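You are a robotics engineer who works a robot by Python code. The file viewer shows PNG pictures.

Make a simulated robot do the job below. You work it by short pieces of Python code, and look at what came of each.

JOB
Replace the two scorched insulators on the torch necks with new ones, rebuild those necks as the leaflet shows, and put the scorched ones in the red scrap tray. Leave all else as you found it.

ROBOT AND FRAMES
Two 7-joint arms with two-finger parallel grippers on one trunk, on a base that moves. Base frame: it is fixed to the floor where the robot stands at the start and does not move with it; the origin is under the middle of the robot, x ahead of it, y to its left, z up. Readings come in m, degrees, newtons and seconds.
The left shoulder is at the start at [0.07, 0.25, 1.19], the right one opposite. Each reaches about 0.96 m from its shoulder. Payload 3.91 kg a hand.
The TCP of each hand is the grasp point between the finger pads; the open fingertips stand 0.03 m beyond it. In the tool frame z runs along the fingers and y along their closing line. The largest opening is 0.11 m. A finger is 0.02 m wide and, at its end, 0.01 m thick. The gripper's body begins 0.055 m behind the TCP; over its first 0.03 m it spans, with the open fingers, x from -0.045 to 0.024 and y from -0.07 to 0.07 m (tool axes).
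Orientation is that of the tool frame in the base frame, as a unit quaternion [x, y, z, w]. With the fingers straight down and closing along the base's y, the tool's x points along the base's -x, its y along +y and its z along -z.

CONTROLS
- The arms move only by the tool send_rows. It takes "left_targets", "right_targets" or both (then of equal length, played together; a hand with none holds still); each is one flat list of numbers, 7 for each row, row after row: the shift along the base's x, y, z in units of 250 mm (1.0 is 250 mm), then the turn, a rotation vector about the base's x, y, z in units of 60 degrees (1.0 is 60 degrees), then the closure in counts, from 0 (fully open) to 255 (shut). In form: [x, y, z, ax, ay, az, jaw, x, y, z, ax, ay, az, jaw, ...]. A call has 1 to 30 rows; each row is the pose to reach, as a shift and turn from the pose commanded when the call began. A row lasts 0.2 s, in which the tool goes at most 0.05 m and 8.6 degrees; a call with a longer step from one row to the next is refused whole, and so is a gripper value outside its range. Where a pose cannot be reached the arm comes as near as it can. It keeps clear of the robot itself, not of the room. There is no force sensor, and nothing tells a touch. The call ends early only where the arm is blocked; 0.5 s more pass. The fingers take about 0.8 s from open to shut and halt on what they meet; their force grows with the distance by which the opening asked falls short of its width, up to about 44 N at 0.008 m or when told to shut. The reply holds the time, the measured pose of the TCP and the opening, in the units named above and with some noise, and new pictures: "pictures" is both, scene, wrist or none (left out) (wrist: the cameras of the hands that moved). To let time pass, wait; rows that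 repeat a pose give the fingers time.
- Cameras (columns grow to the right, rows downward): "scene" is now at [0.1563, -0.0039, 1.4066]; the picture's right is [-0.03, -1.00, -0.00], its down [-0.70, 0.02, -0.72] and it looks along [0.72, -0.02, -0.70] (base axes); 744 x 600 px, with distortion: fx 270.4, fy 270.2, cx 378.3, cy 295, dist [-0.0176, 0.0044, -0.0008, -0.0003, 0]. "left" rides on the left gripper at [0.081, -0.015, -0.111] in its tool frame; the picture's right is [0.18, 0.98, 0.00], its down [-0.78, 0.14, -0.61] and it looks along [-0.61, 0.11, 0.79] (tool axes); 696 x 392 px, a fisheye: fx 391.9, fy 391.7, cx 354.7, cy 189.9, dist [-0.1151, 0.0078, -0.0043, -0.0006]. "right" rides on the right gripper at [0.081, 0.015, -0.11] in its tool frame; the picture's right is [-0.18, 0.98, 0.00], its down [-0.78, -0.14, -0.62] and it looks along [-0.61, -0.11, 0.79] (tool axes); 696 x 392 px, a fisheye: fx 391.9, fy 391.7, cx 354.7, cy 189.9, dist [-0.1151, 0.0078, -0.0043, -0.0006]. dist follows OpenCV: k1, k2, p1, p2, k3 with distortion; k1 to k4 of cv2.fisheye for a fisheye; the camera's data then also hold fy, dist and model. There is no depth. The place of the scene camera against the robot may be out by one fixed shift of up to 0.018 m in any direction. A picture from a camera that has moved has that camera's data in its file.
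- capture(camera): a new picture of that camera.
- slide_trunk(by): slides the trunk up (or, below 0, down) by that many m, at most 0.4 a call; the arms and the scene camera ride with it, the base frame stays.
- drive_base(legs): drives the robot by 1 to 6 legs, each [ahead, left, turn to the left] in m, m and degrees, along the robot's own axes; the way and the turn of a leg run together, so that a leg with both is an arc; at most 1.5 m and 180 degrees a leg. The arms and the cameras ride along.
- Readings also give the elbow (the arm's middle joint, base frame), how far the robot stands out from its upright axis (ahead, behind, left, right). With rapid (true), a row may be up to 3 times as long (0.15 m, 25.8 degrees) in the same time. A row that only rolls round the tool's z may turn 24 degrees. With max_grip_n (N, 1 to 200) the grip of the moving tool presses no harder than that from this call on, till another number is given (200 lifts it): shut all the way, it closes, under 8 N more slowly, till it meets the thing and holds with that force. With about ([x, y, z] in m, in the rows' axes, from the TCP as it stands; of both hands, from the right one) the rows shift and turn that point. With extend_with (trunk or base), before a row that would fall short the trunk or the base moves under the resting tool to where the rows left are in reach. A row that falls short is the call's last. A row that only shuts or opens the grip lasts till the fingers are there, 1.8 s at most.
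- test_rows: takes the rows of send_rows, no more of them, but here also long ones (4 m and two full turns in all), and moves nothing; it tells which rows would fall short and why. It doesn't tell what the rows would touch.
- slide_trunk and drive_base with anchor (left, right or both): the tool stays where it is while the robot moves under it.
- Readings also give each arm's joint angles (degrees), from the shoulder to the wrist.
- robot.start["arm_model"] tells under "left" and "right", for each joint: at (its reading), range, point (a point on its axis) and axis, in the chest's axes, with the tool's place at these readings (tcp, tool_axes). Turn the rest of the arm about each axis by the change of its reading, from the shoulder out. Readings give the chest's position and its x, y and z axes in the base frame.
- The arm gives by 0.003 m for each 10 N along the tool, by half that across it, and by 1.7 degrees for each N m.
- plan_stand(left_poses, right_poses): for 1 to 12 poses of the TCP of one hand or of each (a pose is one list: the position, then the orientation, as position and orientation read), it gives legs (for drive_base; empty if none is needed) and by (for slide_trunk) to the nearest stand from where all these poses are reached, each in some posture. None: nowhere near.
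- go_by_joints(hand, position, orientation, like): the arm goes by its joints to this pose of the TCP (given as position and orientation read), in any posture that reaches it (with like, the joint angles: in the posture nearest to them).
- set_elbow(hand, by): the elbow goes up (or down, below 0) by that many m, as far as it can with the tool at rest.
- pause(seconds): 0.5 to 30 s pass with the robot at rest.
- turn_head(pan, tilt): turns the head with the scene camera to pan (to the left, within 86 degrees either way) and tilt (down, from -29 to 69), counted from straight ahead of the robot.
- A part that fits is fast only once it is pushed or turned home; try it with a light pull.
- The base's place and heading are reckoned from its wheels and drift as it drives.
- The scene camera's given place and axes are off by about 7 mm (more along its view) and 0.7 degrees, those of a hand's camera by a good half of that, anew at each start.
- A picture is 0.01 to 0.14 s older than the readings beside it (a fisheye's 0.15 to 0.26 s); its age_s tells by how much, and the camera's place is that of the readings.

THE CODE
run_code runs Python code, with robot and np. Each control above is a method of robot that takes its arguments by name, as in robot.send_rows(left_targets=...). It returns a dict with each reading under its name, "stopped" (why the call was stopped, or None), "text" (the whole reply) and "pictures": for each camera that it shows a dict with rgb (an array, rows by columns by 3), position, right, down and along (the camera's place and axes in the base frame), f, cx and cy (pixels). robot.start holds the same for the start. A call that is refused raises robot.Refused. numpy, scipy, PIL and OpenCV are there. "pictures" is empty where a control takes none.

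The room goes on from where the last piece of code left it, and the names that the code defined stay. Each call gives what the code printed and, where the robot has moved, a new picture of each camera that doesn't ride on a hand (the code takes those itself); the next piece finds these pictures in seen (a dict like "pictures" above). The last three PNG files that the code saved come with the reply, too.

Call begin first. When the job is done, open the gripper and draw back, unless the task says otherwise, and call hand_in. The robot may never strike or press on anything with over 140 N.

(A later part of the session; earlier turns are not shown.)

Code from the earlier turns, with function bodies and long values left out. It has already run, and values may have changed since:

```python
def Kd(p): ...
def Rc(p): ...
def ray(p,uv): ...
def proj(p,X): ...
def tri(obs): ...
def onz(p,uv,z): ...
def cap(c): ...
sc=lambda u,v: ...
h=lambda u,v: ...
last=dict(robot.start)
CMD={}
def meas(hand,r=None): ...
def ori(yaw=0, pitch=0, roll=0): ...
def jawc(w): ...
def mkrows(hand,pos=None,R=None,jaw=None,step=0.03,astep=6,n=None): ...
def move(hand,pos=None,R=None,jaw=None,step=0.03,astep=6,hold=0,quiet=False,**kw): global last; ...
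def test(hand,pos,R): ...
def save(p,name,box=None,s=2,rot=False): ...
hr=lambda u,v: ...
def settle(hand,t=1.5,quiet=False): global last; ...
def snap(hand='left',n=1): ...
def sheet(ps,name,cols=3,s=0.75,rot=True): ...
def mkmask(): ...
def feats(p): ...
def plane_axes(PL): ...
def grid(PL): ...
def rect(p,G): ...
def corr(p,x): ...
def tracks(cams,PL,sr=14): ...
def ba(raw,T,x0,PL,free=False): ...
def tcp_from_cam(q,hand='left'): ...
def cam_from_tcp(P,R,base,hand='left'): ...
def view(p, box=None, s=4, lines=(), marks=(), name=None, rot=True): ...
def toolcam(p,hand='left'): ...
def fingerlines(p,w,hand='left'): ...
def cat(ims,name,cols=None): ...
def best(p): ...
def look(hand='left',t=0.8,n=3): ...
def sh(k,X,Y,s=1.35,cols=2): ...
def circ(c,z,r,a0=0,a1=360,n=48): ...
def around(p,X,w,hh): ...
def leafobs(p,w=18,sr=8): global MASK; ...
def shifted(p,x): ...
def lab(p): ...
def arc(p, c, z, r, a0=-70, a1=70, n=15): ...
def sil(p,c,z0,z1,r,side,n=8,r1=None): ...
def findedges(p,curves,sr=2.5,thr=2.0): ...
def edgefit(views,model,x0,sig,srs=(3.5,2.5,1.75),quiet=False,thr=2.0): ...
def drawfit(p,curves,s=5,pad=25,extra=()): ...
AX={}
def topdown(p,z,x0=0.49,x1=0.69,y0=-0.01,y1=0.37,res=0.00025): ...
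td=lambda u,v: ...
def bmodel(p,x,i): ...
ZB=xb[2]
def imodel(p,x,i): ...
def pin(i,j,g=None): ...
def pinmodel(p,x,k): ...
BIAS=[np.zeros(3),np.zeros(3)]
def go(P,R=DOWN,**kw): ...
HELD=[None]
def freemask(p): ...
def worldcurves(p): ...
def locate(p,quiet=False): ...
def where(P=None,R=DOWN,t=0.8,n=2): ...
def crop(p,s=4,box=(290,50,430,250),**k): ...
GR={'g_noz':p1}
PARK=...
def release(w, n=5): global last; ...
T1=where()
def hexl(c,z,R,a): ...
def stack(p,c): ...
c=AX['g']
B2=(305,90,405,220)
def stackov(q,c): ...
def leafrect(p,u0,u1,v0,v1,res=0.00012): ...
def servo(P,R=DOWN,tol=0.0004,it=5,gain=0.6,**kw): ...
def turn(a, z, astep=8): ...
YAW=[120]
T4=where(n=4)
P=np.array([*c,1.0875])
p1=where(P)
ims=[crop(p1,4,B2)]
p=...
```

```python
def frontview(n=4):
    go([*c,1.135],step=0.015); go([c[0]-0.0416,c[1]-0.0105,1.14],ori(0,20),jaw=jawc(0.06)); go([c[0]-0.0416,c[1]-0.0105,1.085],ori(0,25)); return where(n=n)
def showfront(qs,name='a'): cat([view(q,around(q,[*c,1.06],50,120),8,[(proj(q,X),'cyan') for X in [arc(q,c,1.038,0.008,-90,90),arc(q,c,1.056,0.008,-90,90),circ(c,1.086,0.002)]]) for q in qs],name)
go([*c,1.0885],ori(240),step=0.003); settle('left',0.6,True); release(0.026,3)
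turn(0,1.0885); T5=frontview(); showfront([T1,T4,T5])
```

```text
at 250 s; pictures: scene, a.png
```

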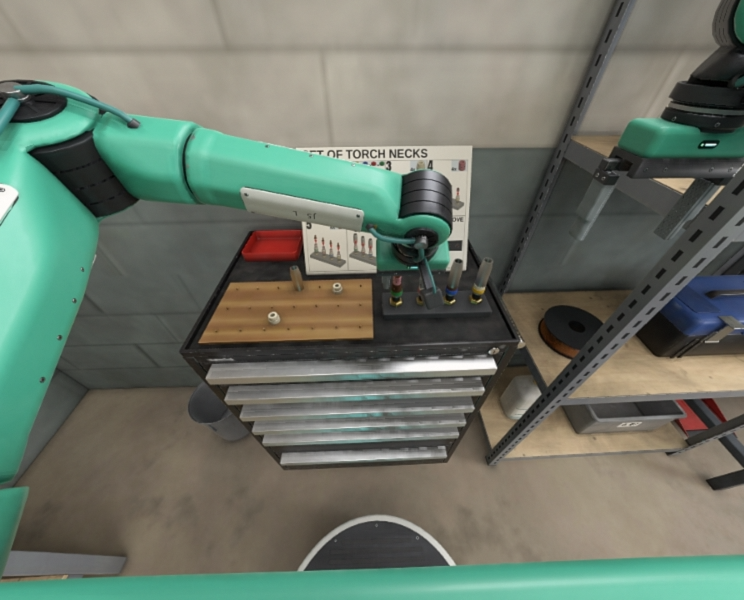

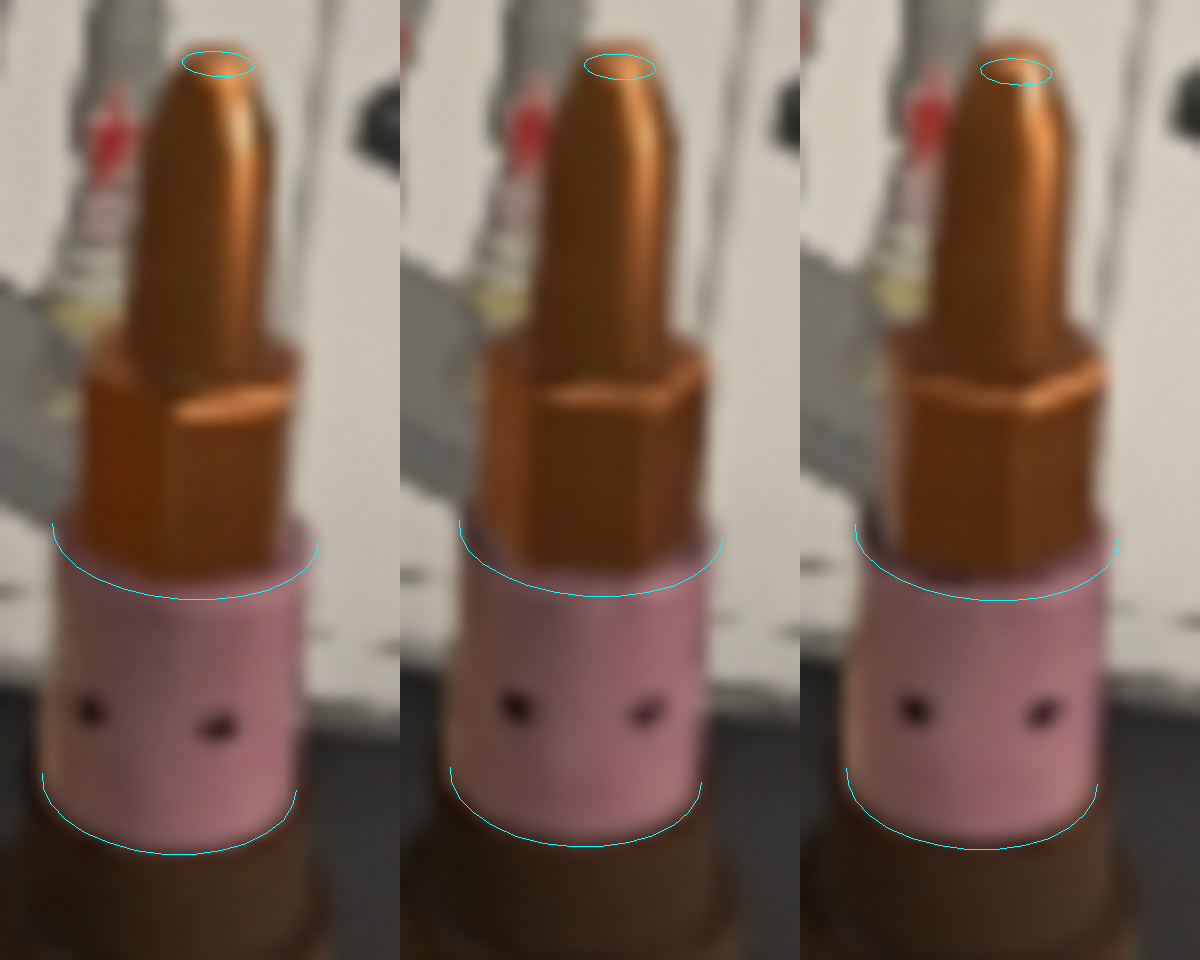

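```python
def zread(p): return p['tcp'][2]
def unscrew_stroke(z,a0=-45,a1=255):
    turn(a0,z); go([*c,z],ori(a0)); p0=where([*c,z],ori(a0),t=0.5)
    move('left',jaw=255,quiet=True,hold=1); HELD[0]=(0.007,0.032)
    ims=[]
    for a in np.linspace(a0,a1,4)[1:]:
        turn(a,z+0.003); p=where([*c,z+0.003],ori(a),t=0.5); ims.append(crop(p,4,B2))
    go([*c,z+0.006],ori(a1),step=0.002); p=where([*c,z+0.006],ori(a1),t=0.5); ims.append(crop(p,4,B2))
    return p['tcp'][2]>z+0.004,p,ims
go([0.535,-0.065,1.14],ori(0,20)); go([*c,1.135],jaw=jawc(0.026)); z=1.088
go([*c,1.10],step=0.012); go([*c,z],step=0.005); p0=servo([*c,z],it=3); YAW[0]=0
free,p,ims=unscrew_stroke(z); print(free,last['left_joint angles']); cat(ims,'a')
```

```text
t 255.3 at [ 0.5759 -0.0539  1.0882] err [-0.66  0.54  0.24] [ 0.12  0.07 -0.1 ] open 0.0257 (4, 78, 0.18)
  t 256.6 at [ 0.5772 -0.055   1.0883] err [ 0.56 -0.58  0.28] [ 0.13  0.1  -0.08] open 0.0257 (3, 80, 0.18)
  t 257.9 at [ 0.5764 -0.0541  1.0884] err [-0.18  0.39  0.36] [ 0.13  0.09 -0.09] open 0.0257 (3, 79, 0.16)
  t 260.5 at [ 0.5768 -0.0547  1.0869] err [ 0.15 -0.29 -1.05] [0.06 0.12 0.23] open 0.0257 (52, 54, 0.26)
  t 265.2 at [ 0.5768 -0.0544  1.0878] err [ 0.16  0.03 -3.23] [0.17 0.1  0.41] open 0.0122 (25, 23, 0.28)
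  t 269.1 at [ 0.5763 -0.0544  1.0877] err [-0.32  0.03 -3.27] [0.26 0.32 0.35] open 0.0122 (0, 74, 0.19)
  t 272.8 at [ 0.5765 -0.0547  1.0879] err [-0.13 -0.21 -3.11] [-0.18 -0.08  0.16] open 0.0122 (43, 12, 0.31)
  t 273.9 at [ 0.5765 -0.0546  1.0879] err [-0.09 -0.19 -6.08] [-0.13 -0.04  0.13] open 0.0122 (43, 12, 0.29)
False [126.2, 2.0, -124.9, 86.0, -47.5, 65.9, 138.1]
at 274 s; pictures: scene, a.png
```

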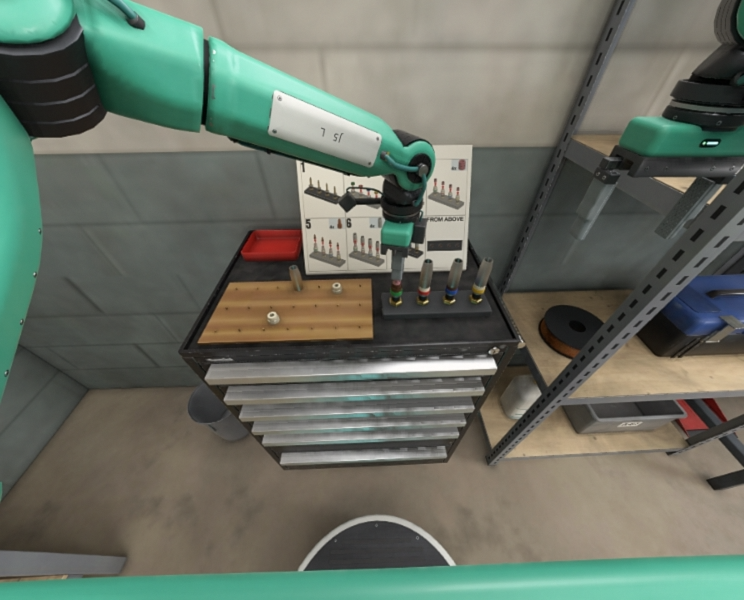

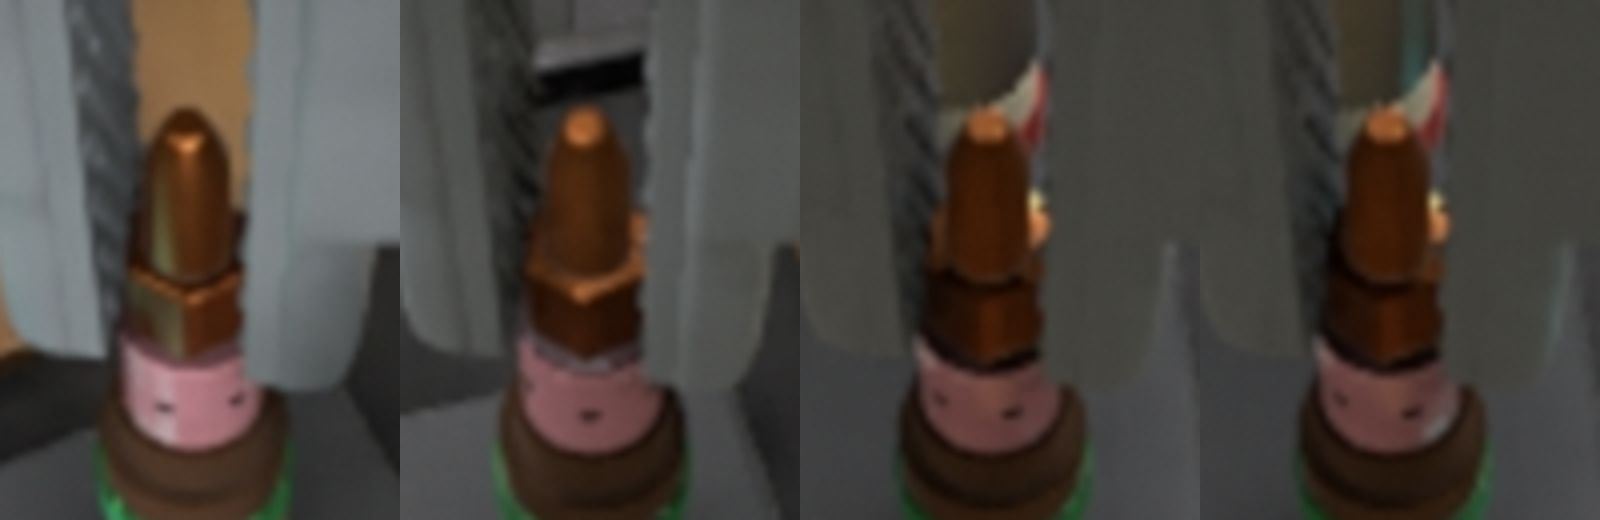

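```python
allims=[]
for s in range(3):
    go([*c,z+0.0005],ori(255),step=0.003); settle('left',0.5,True); release(0.026,3)
    z+=0.0006
    free,p,ims=unscrew_stroke(z); print('stroke',s,free); allims+=ims
    if free: break
cat(allims,'a',4)
```

```text
t 286.3 at [ 0.5765 -0.0541  1.0886] err [-0.16  0.37  0.01] [ 0.16 -0.11  0.28] open 0.0266 (54, 57, 0.25)
  t 290.9 at [ 0.5764 -0.0548  1.0893] err [-0.17 -0.34 -2.28] [-0.06  0.21  0.12] open 0.0117 (24, 23, 0.25)
  t 294.6 at [ 0.5768 -0.0545  1.0892] err [ 0.23 -0.09 -2.39] [-0.07  0.21  0.16] open 0.0117 (0, 73, 0.18)
  t 298.3 at [ 0.5768 -0.054   1.0892] err [ 0.15  0.41 -2.36] [-0.16  0.11 -0.02] open 0.0117 (43, 11, 0.33)
  t 299.2 at [ 0.5768 -0.054   1.0893] err [ 0.22  0.41 -5.34] [-0.13  0.19 -0.12] open 0.0117 (43, 11, 0.29)
stroke 0 False
  t 311.6 at [ 0.5771 -0.0543  1.0889] err [ 0.48  0.14 -0.32] [0.18 0.15 0.42] open 0.0259 (54, 58, 0.29)
  t 316.2 at [ 0.5764 -0.055   1.0895] err [-0.25 -0.55 -2.65] [0.23 0.14 0.37] open 0.0128 (25, 22, 0.29)
  t 319.9 at [ 0.5769 -0.0546  1.0895] err [ 0.26 -0.16 -2.7 ] [0.   0.05 0.23] open 0.0127 (0, 74, 0.22)
  t 323.7 at [ 0.5768 -0.0539  1.0897] err [ 0.22  0.55 -2.5 ] [-0.13  0.15  0.12] open 0.0127 (43, 10, 0.2)
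  t 324.6 at [ 0.5769 -0.0539  1.0897] err [ 0.28  0.52 -5.54] [-0.08  0.26  0.  ] open 0.0127 (43, 12, 0.37)
stroke 1 False
  t 337.2 at [ 0.5763 -0.0539  1.0896] err [-0.29  0.56 -0.16] [0.22 0.12 0.41] open 0.0265 (56, 57, 0.21)
  t 341.9 at [ 0.5763 -0.0552  1.0904] err [-0.29 -0.73 -2.37] [0.22 0.21 0.  ] open 0.0124 (24, 23, 0.27)
  t 345.7 at [ 0.577  -0.0546  1.0917] err [ 0.4  -0.13 -1.05] [0.07 0.1  0.02] open 0.0124 (0, 74, 0.16)
  t 349.5 at [ 0.577  -0.0541  1.0919] err [ 0.39  0.39 -0.86] [ 0.29  0.13 -0.14] open 0.0124 (43, 13, 0.32)
  t 350.6 at [ 0.5765 -0.0543  1.095 ] err [-0.09  0.17 -0.77] [ 0.29  0.12 -0.18] open 0.0124 (43, 13, 0.3)
stroke 2 True
at 351 s; pictures: scene, a.png
```

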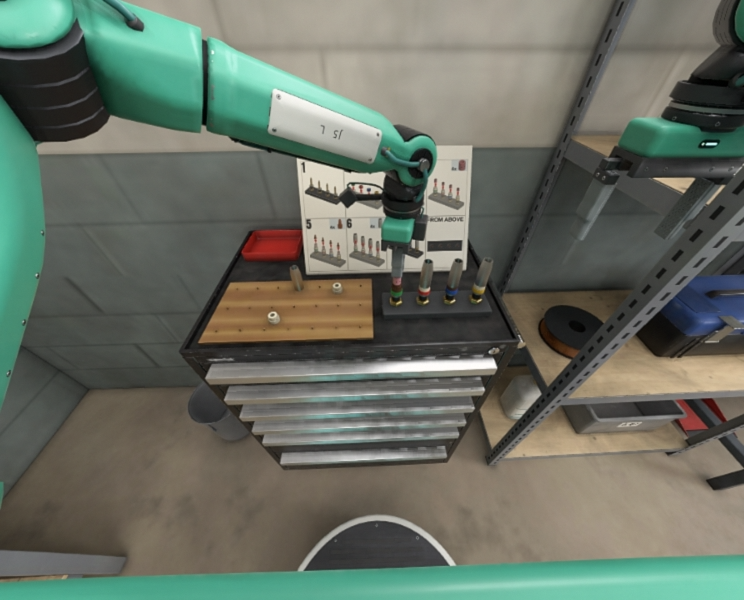

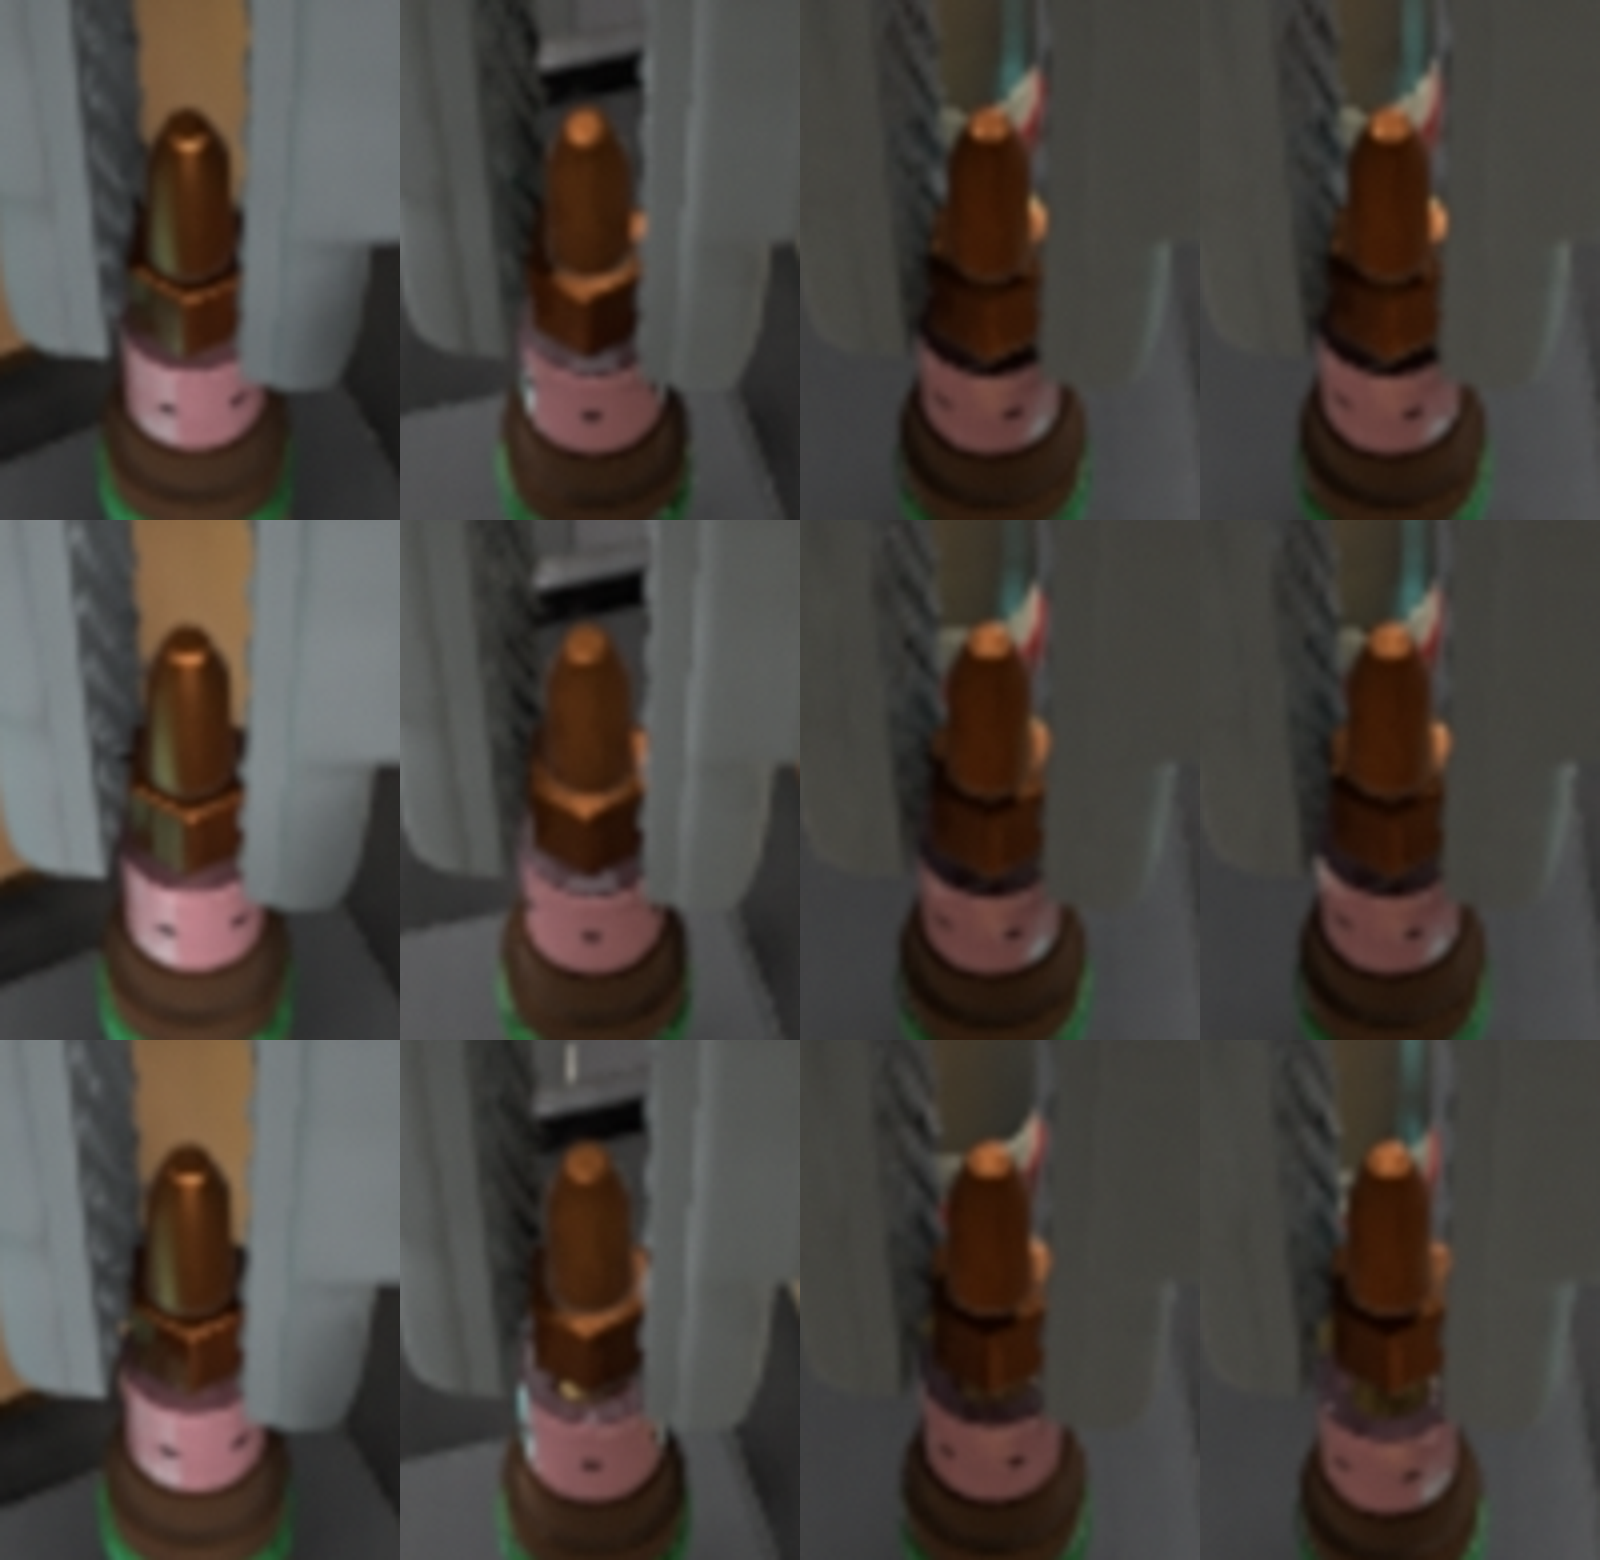

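```python
go([*c,1.105],ori(255),step=0.003); pa=where([*c,1.105],ori(255),t=0.5)
go([*c,1.135],ori(255),step=0.01); turn(0,1.135); pb=where([*c,1.135],n=3)
B3=(305,40,405,220)
def toolov(p,z0):
    q=toolcam(p); o=np.zeros(2)
    return [(proj(q,X),'cyan') for X in [hexl(o,z0,0.0066,0),hexl(o,z0-0.011,0.0066,0),circ(o,z0-0.030,0.002)]]
cat([crop(pa,6,B3),crop(pb,6,B3),crop(pb,6,B3,lines=toolov(pb,0.031))],'a')
```

```text
t 352.2 at [ 0.5773 -0.0549  1.1041] err [ 0.68 -0.41 -0.91] [ 0.3   0.15 -0.15] open 0.0124 (46, 15, 0.55)
  t 362.0 at [ 0.5761 -0.054   1.135 ] err [-0.49  0.42  0.05] [0.08 0.27 0.16] open 0.0124 (18, 83, 0.25)
at 362 s; pictures: scene, a.png
```

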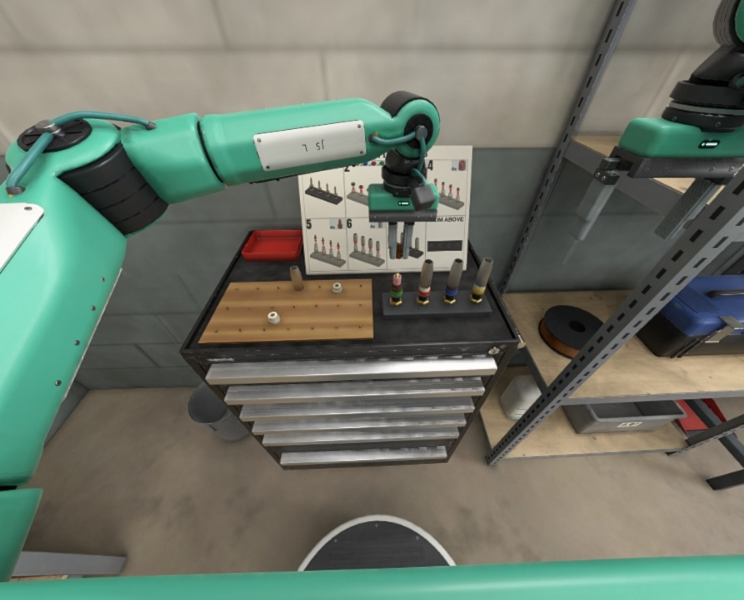

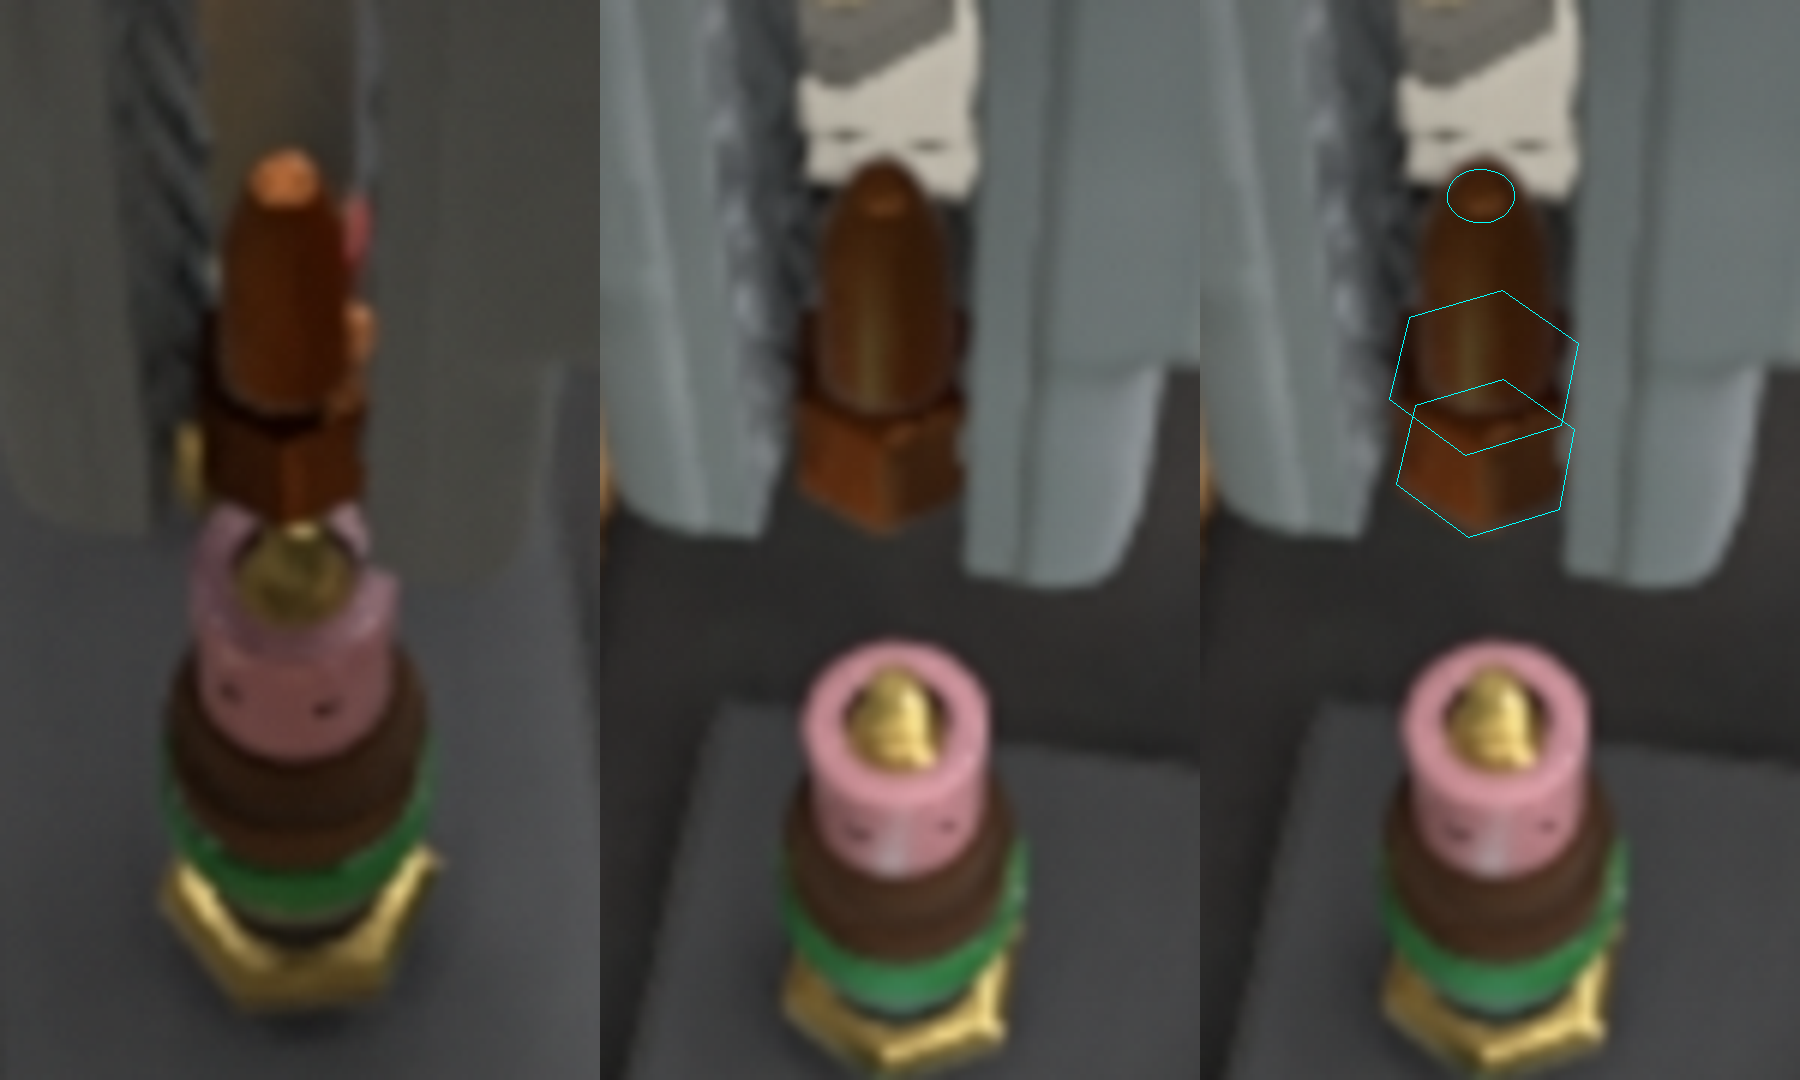

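```python
def park(name,off,w,safe=1.135,box=B2):
    # off: how far the part's lower end is beyond the TCP
    c=PARK[name]; zc=ZB+off
    go([*CMD['left'][0][:2]-BIAS[0][:2],safe],step=0.015); go([*c,safe]); go([*c,zc+0.025],step=0.025)
    p0=servo([*c,zc+0.010],step=0.008,tol=0.0006,it=3); ims=[crop(p0,4,box)]
    for dz in (0.002,0.0,-0.001,-0.002):
        go([*c,zc+dz],step=0.003); p=where([*c,zc+dz],t=0.5)
        if dz<=0 and p['tcp'][2]-(zc+dz)>0.0011: break
    ims.append(crop(p,4,box)); return p,ims
def leave(name,w,box=B2):
    c=PARK[name]; z=CMD['left'][0][2]-BIAS[0][2]
    release(w,4); p=where([*c,z],t=0.5); ims=[crop(p,4,box)]
    go([*c,z+0.045],step=0.012); p=where([*c,z+0.045],t=0.5); ims.append(crop(p,4,(305,40,405,170))); return p,ims
p,ims=park('g_tip',0.0303,0.028); cat(ims,'a')
```

```text
t 366.8 at [0.5795 0.0744 1.0103] err [-0.38 -0.77  0.84] [0.09 0.15 0.21] open 0.0124 (7, 35, 0.2)
  t 368.0 at [0.5796 0.0745 1.0091] err [-0.26 -0.74 -0.37] [0.11 0.11 0.24] open 0.0124 (7, 36, 0.22)
  t 369.3 at [0.5795 0.0755 1.0094] err [-0.36  0.35 -0.1 ] [ 0.13 -0.33  0.21] open 0.0124 (7, 36, 0.17)
  t 370.7 at [0.5796 0.0753 1.0013] err [-0.3   0.13 -0.2 ] [ 0.13 -0.32  0.21] open 0.0124 (7, 35, 0.18)
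  t 371.6 at [0.5796 0.0754 1.0009] err [-0.3   0.17  1.36] [ 0.1  -0.32  0.22] open 0.0124 (7, 35, 0.19)
at 372 s; pictures: scene, a.png
```

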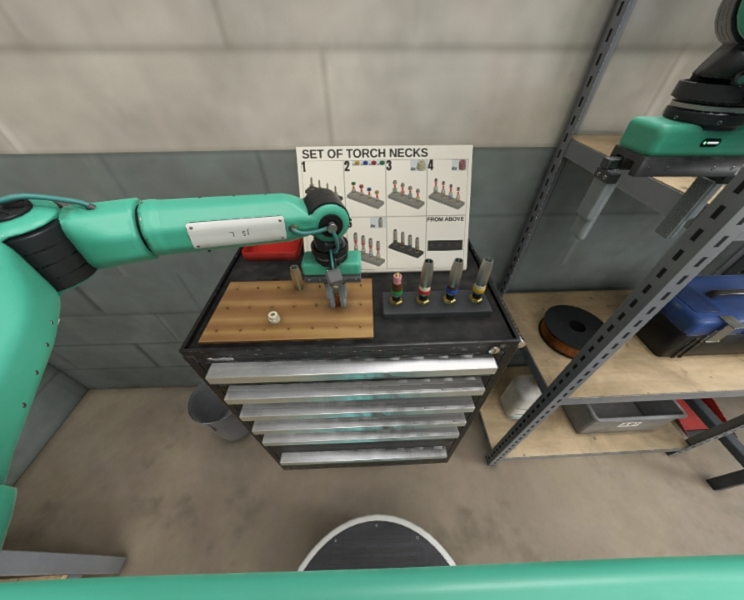

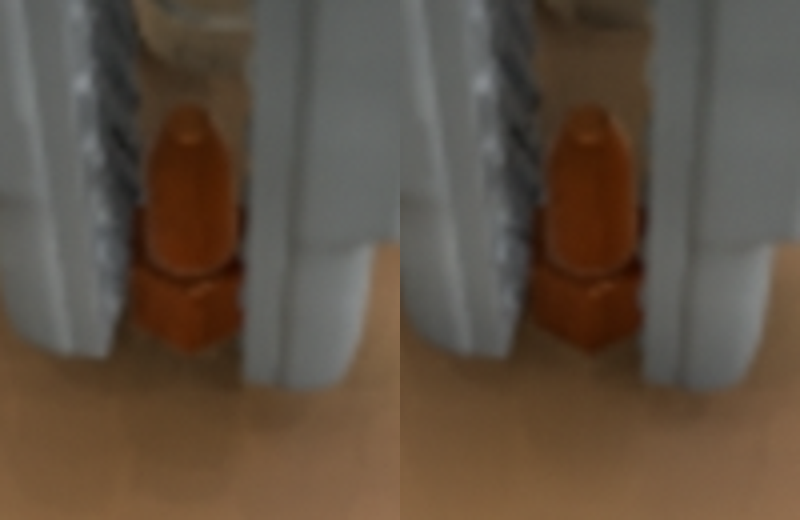

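```python
ZB=0.9700
go([*PARK['g_tip'],1.0005],step=0.002)
p,ims=leave('g_tip',0.028); cat(ims,'a'); save(p,'b',rot=True)
```

```text
t 373.5 at [0.5801 0.0758 1.0001] err [ 0.23  0.58 -0.37] [ 0.25 -0.01  0.22] open 0.0275 (7, 35, 0.21)
  t 375.2 at [0.5798 0.0763 1.0454] err [-0.07  1.09 -0.12] [0.23 0.04 0.18] open 0.0275 (9, 54, 0.17)
at 375 s; pictures: scene, a.png, b.png
```

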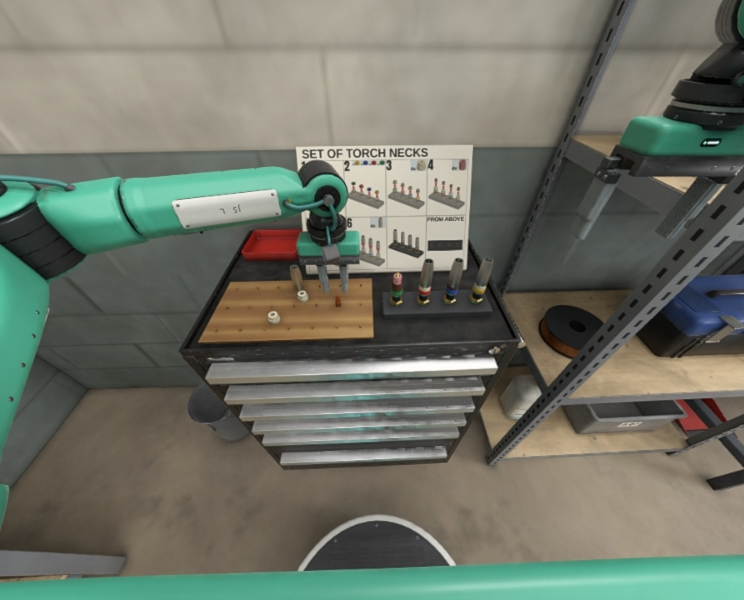

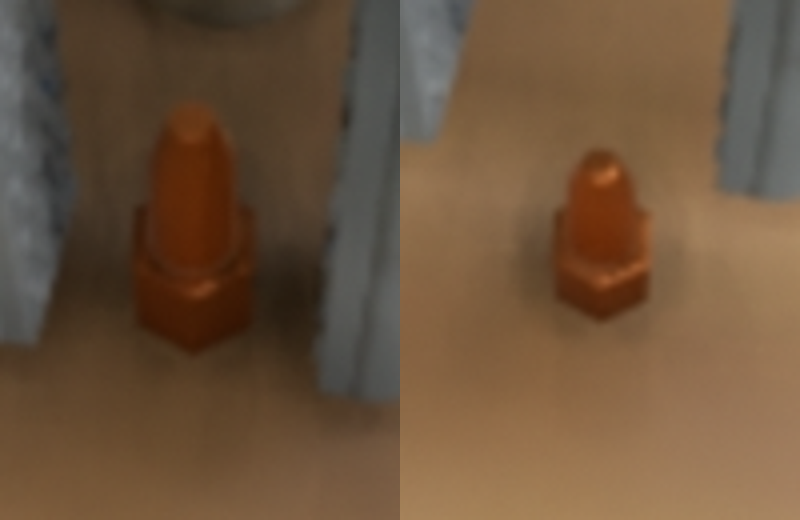

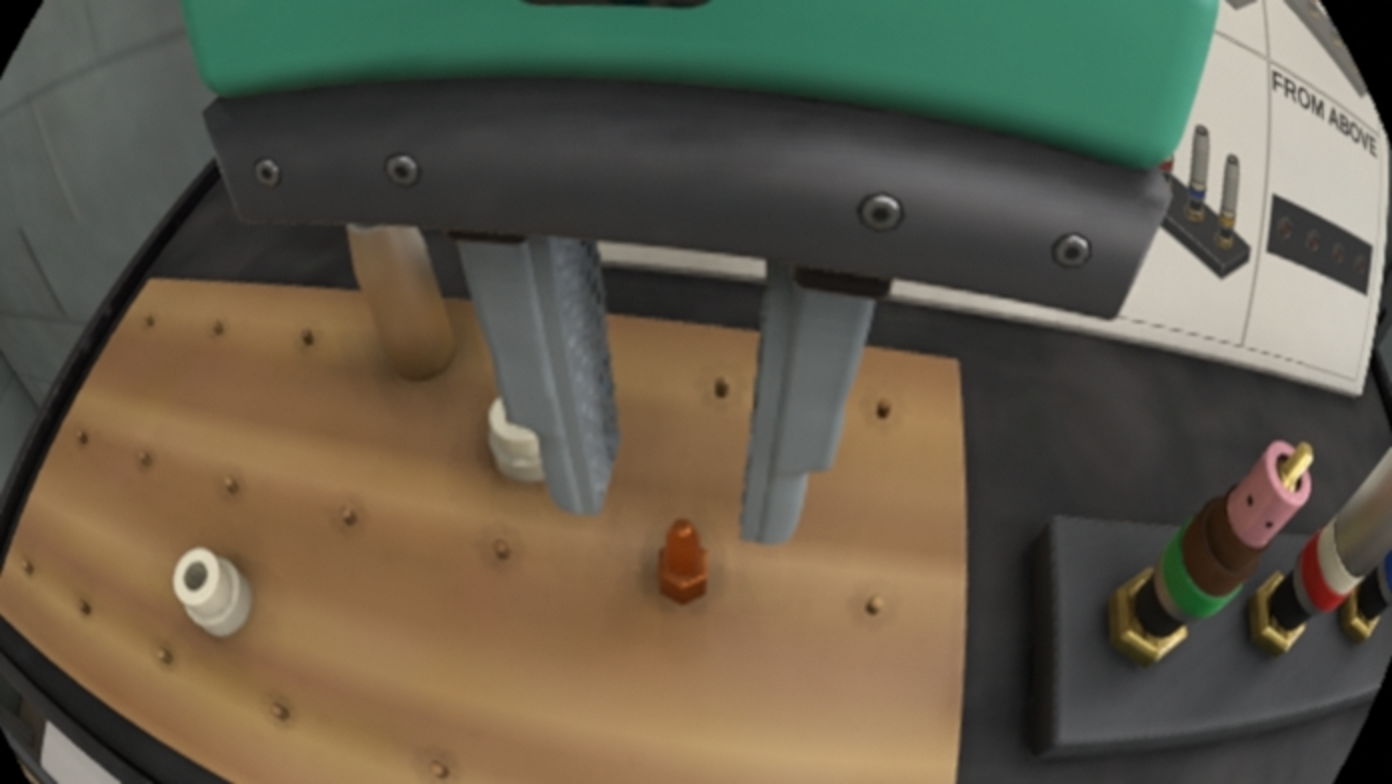

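```python
go([*PARK['g_tip'],1.09],step=0.02); go([0.57,0.13,1.10],jaw=jawc(0.09)); q1=where(n=3); q1b=where(t=2,n=3)
go([0.55,0.12,1.08],ori(0,15)); q2=where(n=3)
sheet([q1,q1b,q2],'a',2,1.35)
```

```text
at 382 s; pictures: scene, a.png
```

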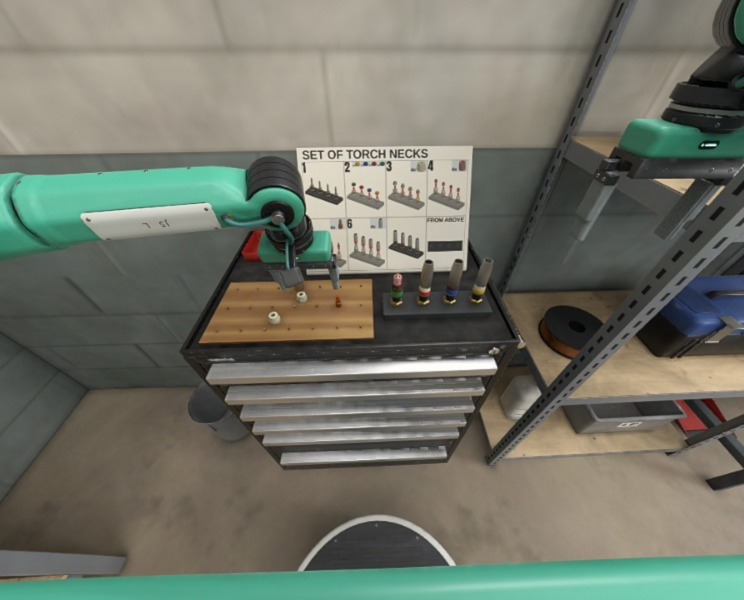

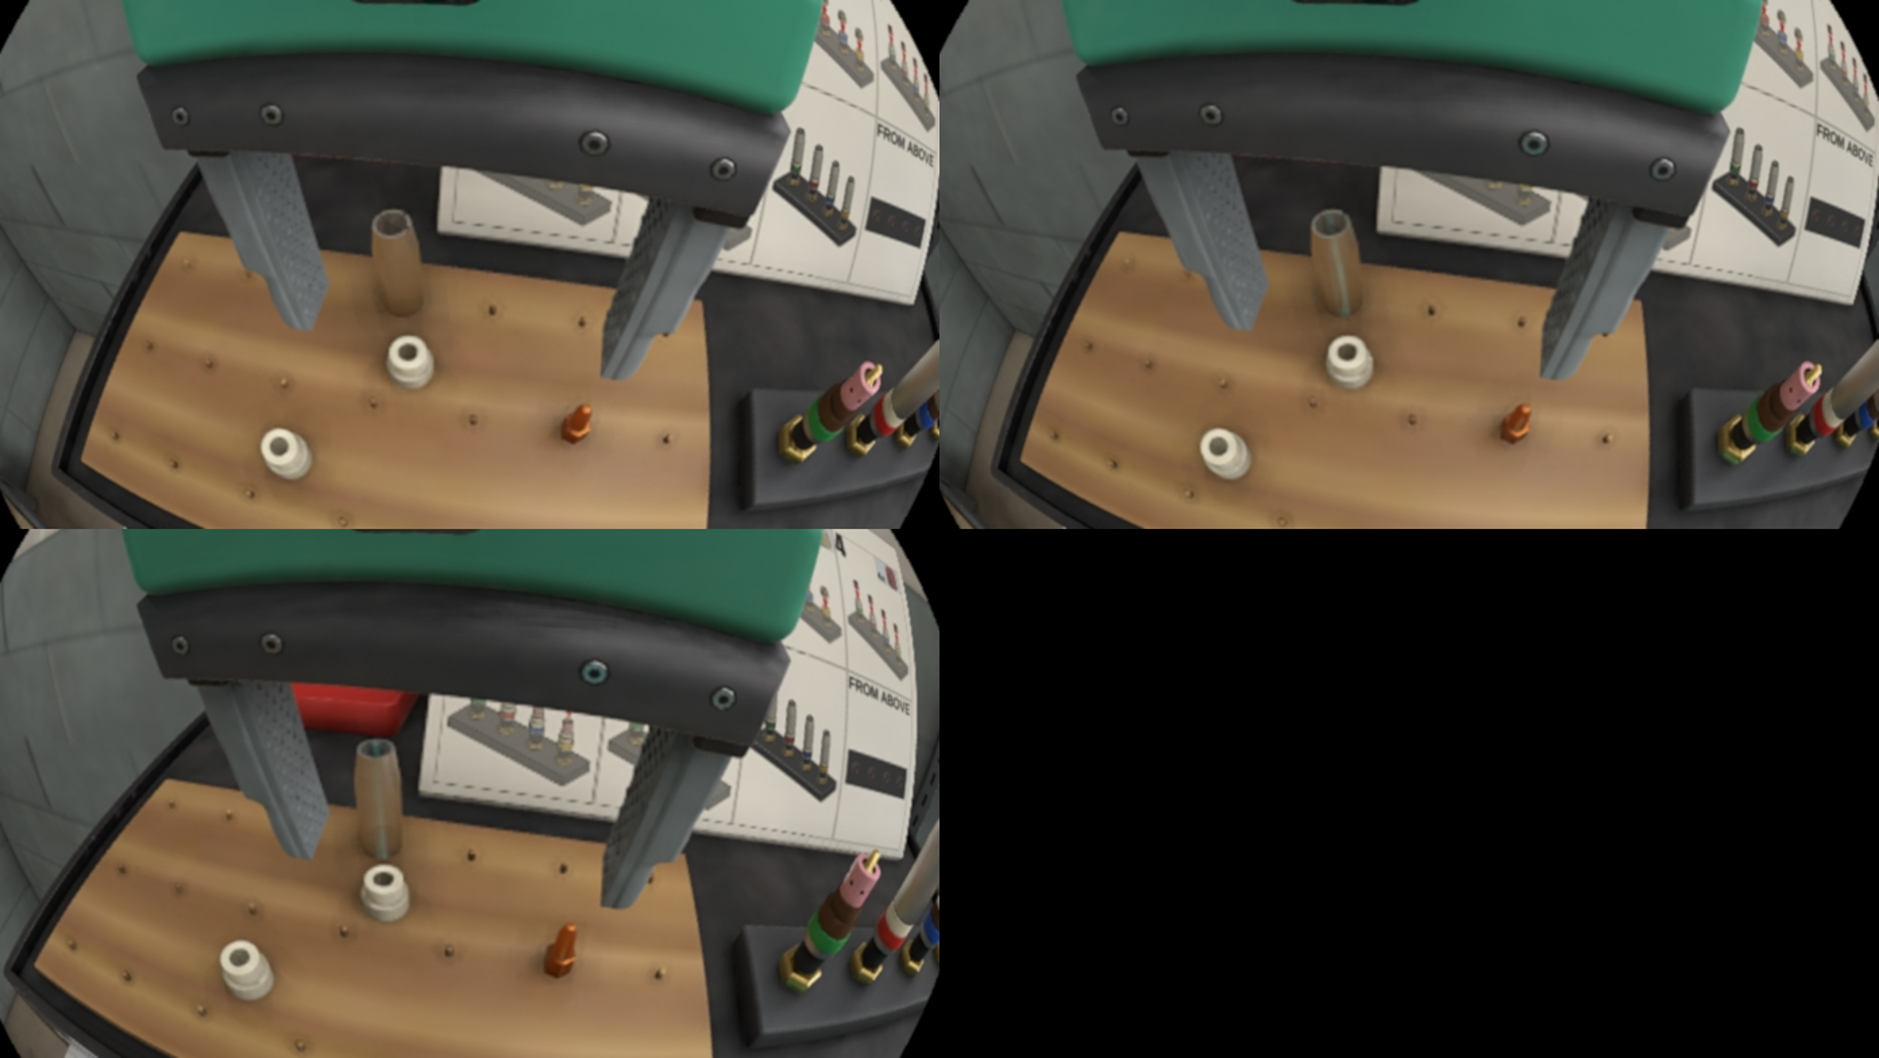

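```python
PARK.update(g_dif=pin(0,1),b_tip=pin(2,1),b_dif=pin(2,2))
c=AX['g']; P=np.array([*c,1.0715])
go([0.55,0.10,1.14]); go([*c,1.135],jaw=jawc(0.032)); go([*c,1.09],step=0.015); go(P,step=0.006); p0=servo(P,it=3)
move('left',jaw=255,max_grip_n=20,quiet=True); HELD[0]=(0.009,0.034)
p1=where(P); GR['g_dif']=p1
ims=[crop(p0,4,B2),crop(p1,4,B2)]
for dz in (0.003,0.008):
    go(P+[0,0,dz],step=0.002); p=where(P+[0,0,dz]); ims.append(crop(p,4,B2))
    if p['tcp'][2]<P[2]+dz-0.003: break
cat(ims,'a')
```

```text
t 388.0 at [ 0.5767 -0.0532  1.0717] err [0.12 1.3  0.21] [ 0.04 -0.17  0.08] open 0.0319 (5, 77, 0.18)
  t 389.3 at [ 0.5769 -0.0543  1.0717] err [0.34 0.17 0.24] [ 0.06 -0.13  0.09] open 0.0319 (5, 79, 0.22)
  t 391.8 at [ 0.5764 -0.0545  1.0713] err [-0.23 -0.02 -0.21] [-0.03 -0.3   0.07] open 0.0145 (2, 76, 0.16)
  t 393.2 at [ 0.5767 -0.0542  1.0738] err [ 0.13  0.26 -0.74] [ 0.   -0.25  0.08] open 0.0145 (4, 79, 0.21)
  t 394.9 at [ 0.5766 -0.0544  1.0786] err [ 0.01  0.1  -0.91] [-0.02 -0.22  0.06] open 0.0145 (3, 81, 0.17)
at 395 s; pictures: scene, a.png
```

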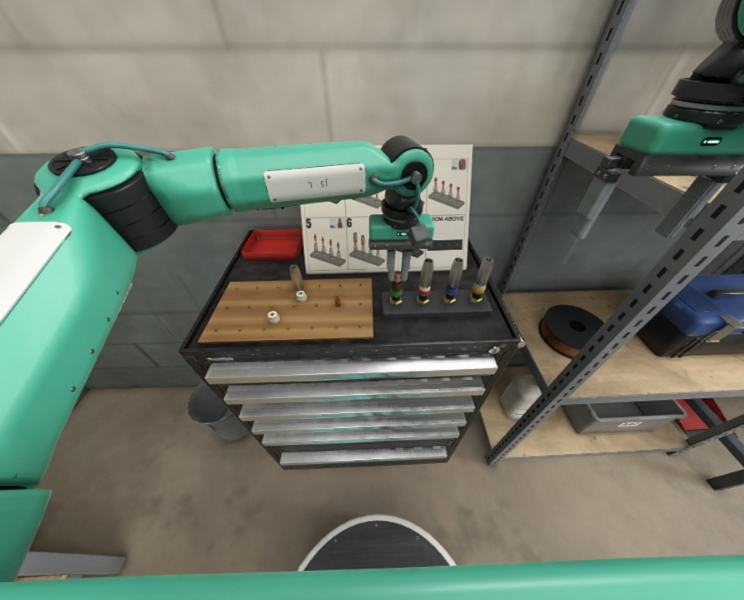

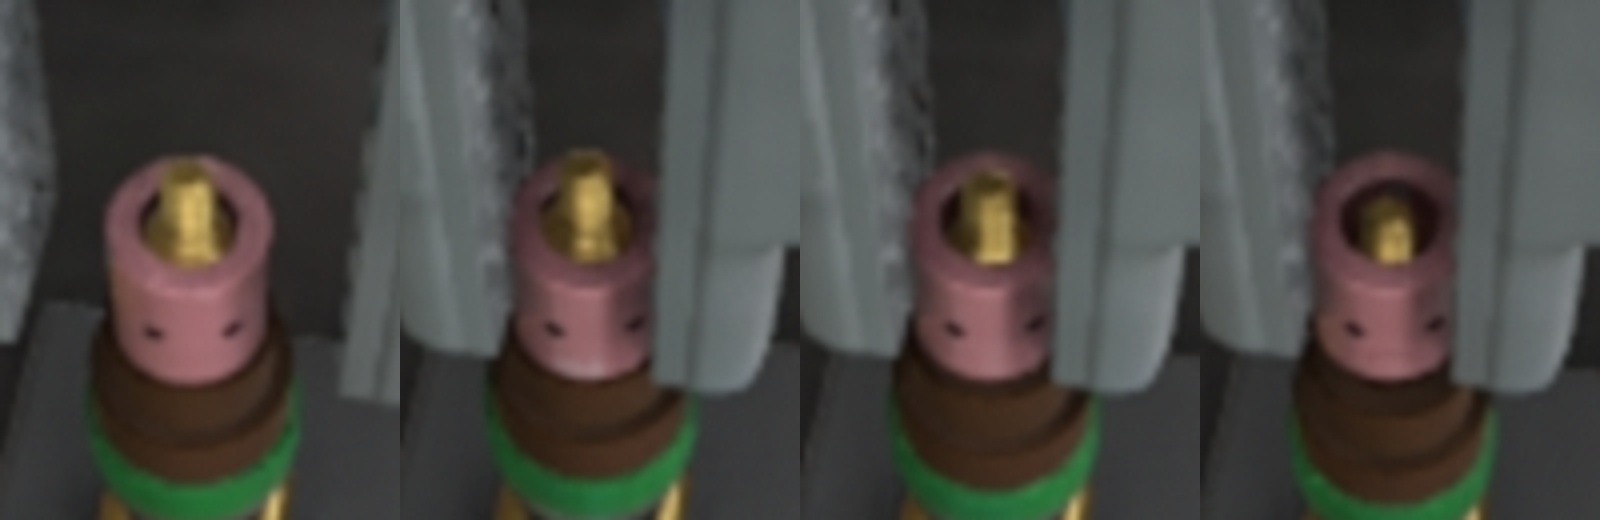

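```python
go([*c,1.102],step=0.004); go([*c,1.135],step=0.012); pb=where([*c,1.135],n=3)
p,ims=park('g_dif',0.0333,0.032); cat([crop(pb,4,B3)]+ims,'a')
```

```text
t 398.4 at [ 0.5769 -0.0542  1.1344] err [ 0.34  0.24 -0.59] [ 0.   -0.19  0.07] open 0.0145 (18, 86, 0.21)
  t 403.3 at [0.644  0.0752 1.0127] err [-0.5  -0.89 -0.65] [ 0.04 -0.29  0.09] open 0.0145 (12, 22, 0.08)
  t 404.4 at [0.644  0.0752 1.0127] err [-0.54 -0.91 -0.63] [ 0.05 -0.28  0.09] open 0.0145 (12, 22, 0.17)
  t 405.6 at [0.6442 0.0763 1.0137] err [-0.29  0.17  0.43] [ 0.03 -0.25  0.07] open 0.0145 (13, 22, 0.09)
  t 407.0 at [0.6446 0.0762 1.0061] err [0.03 0.13 0.81] [ 0.04 -0.24  0.09] open 0.0145 (10, 20, 0.12)
  t 408.0 at [0.6438 0.0763 1.0042] err [-0.7   0.24  0.89] [ 0.03 -0.25  0.08] open 0.0145 (10, 20, 0.11)
  t 408.9 at [0.6438 0.0765 1.0034] err [-0.68  0.35  1.14] [ 0.04 -0.22  0.09] open 0.0145 (9, 20, 0.07)
at 409 s; pictures: scene, a.png
```

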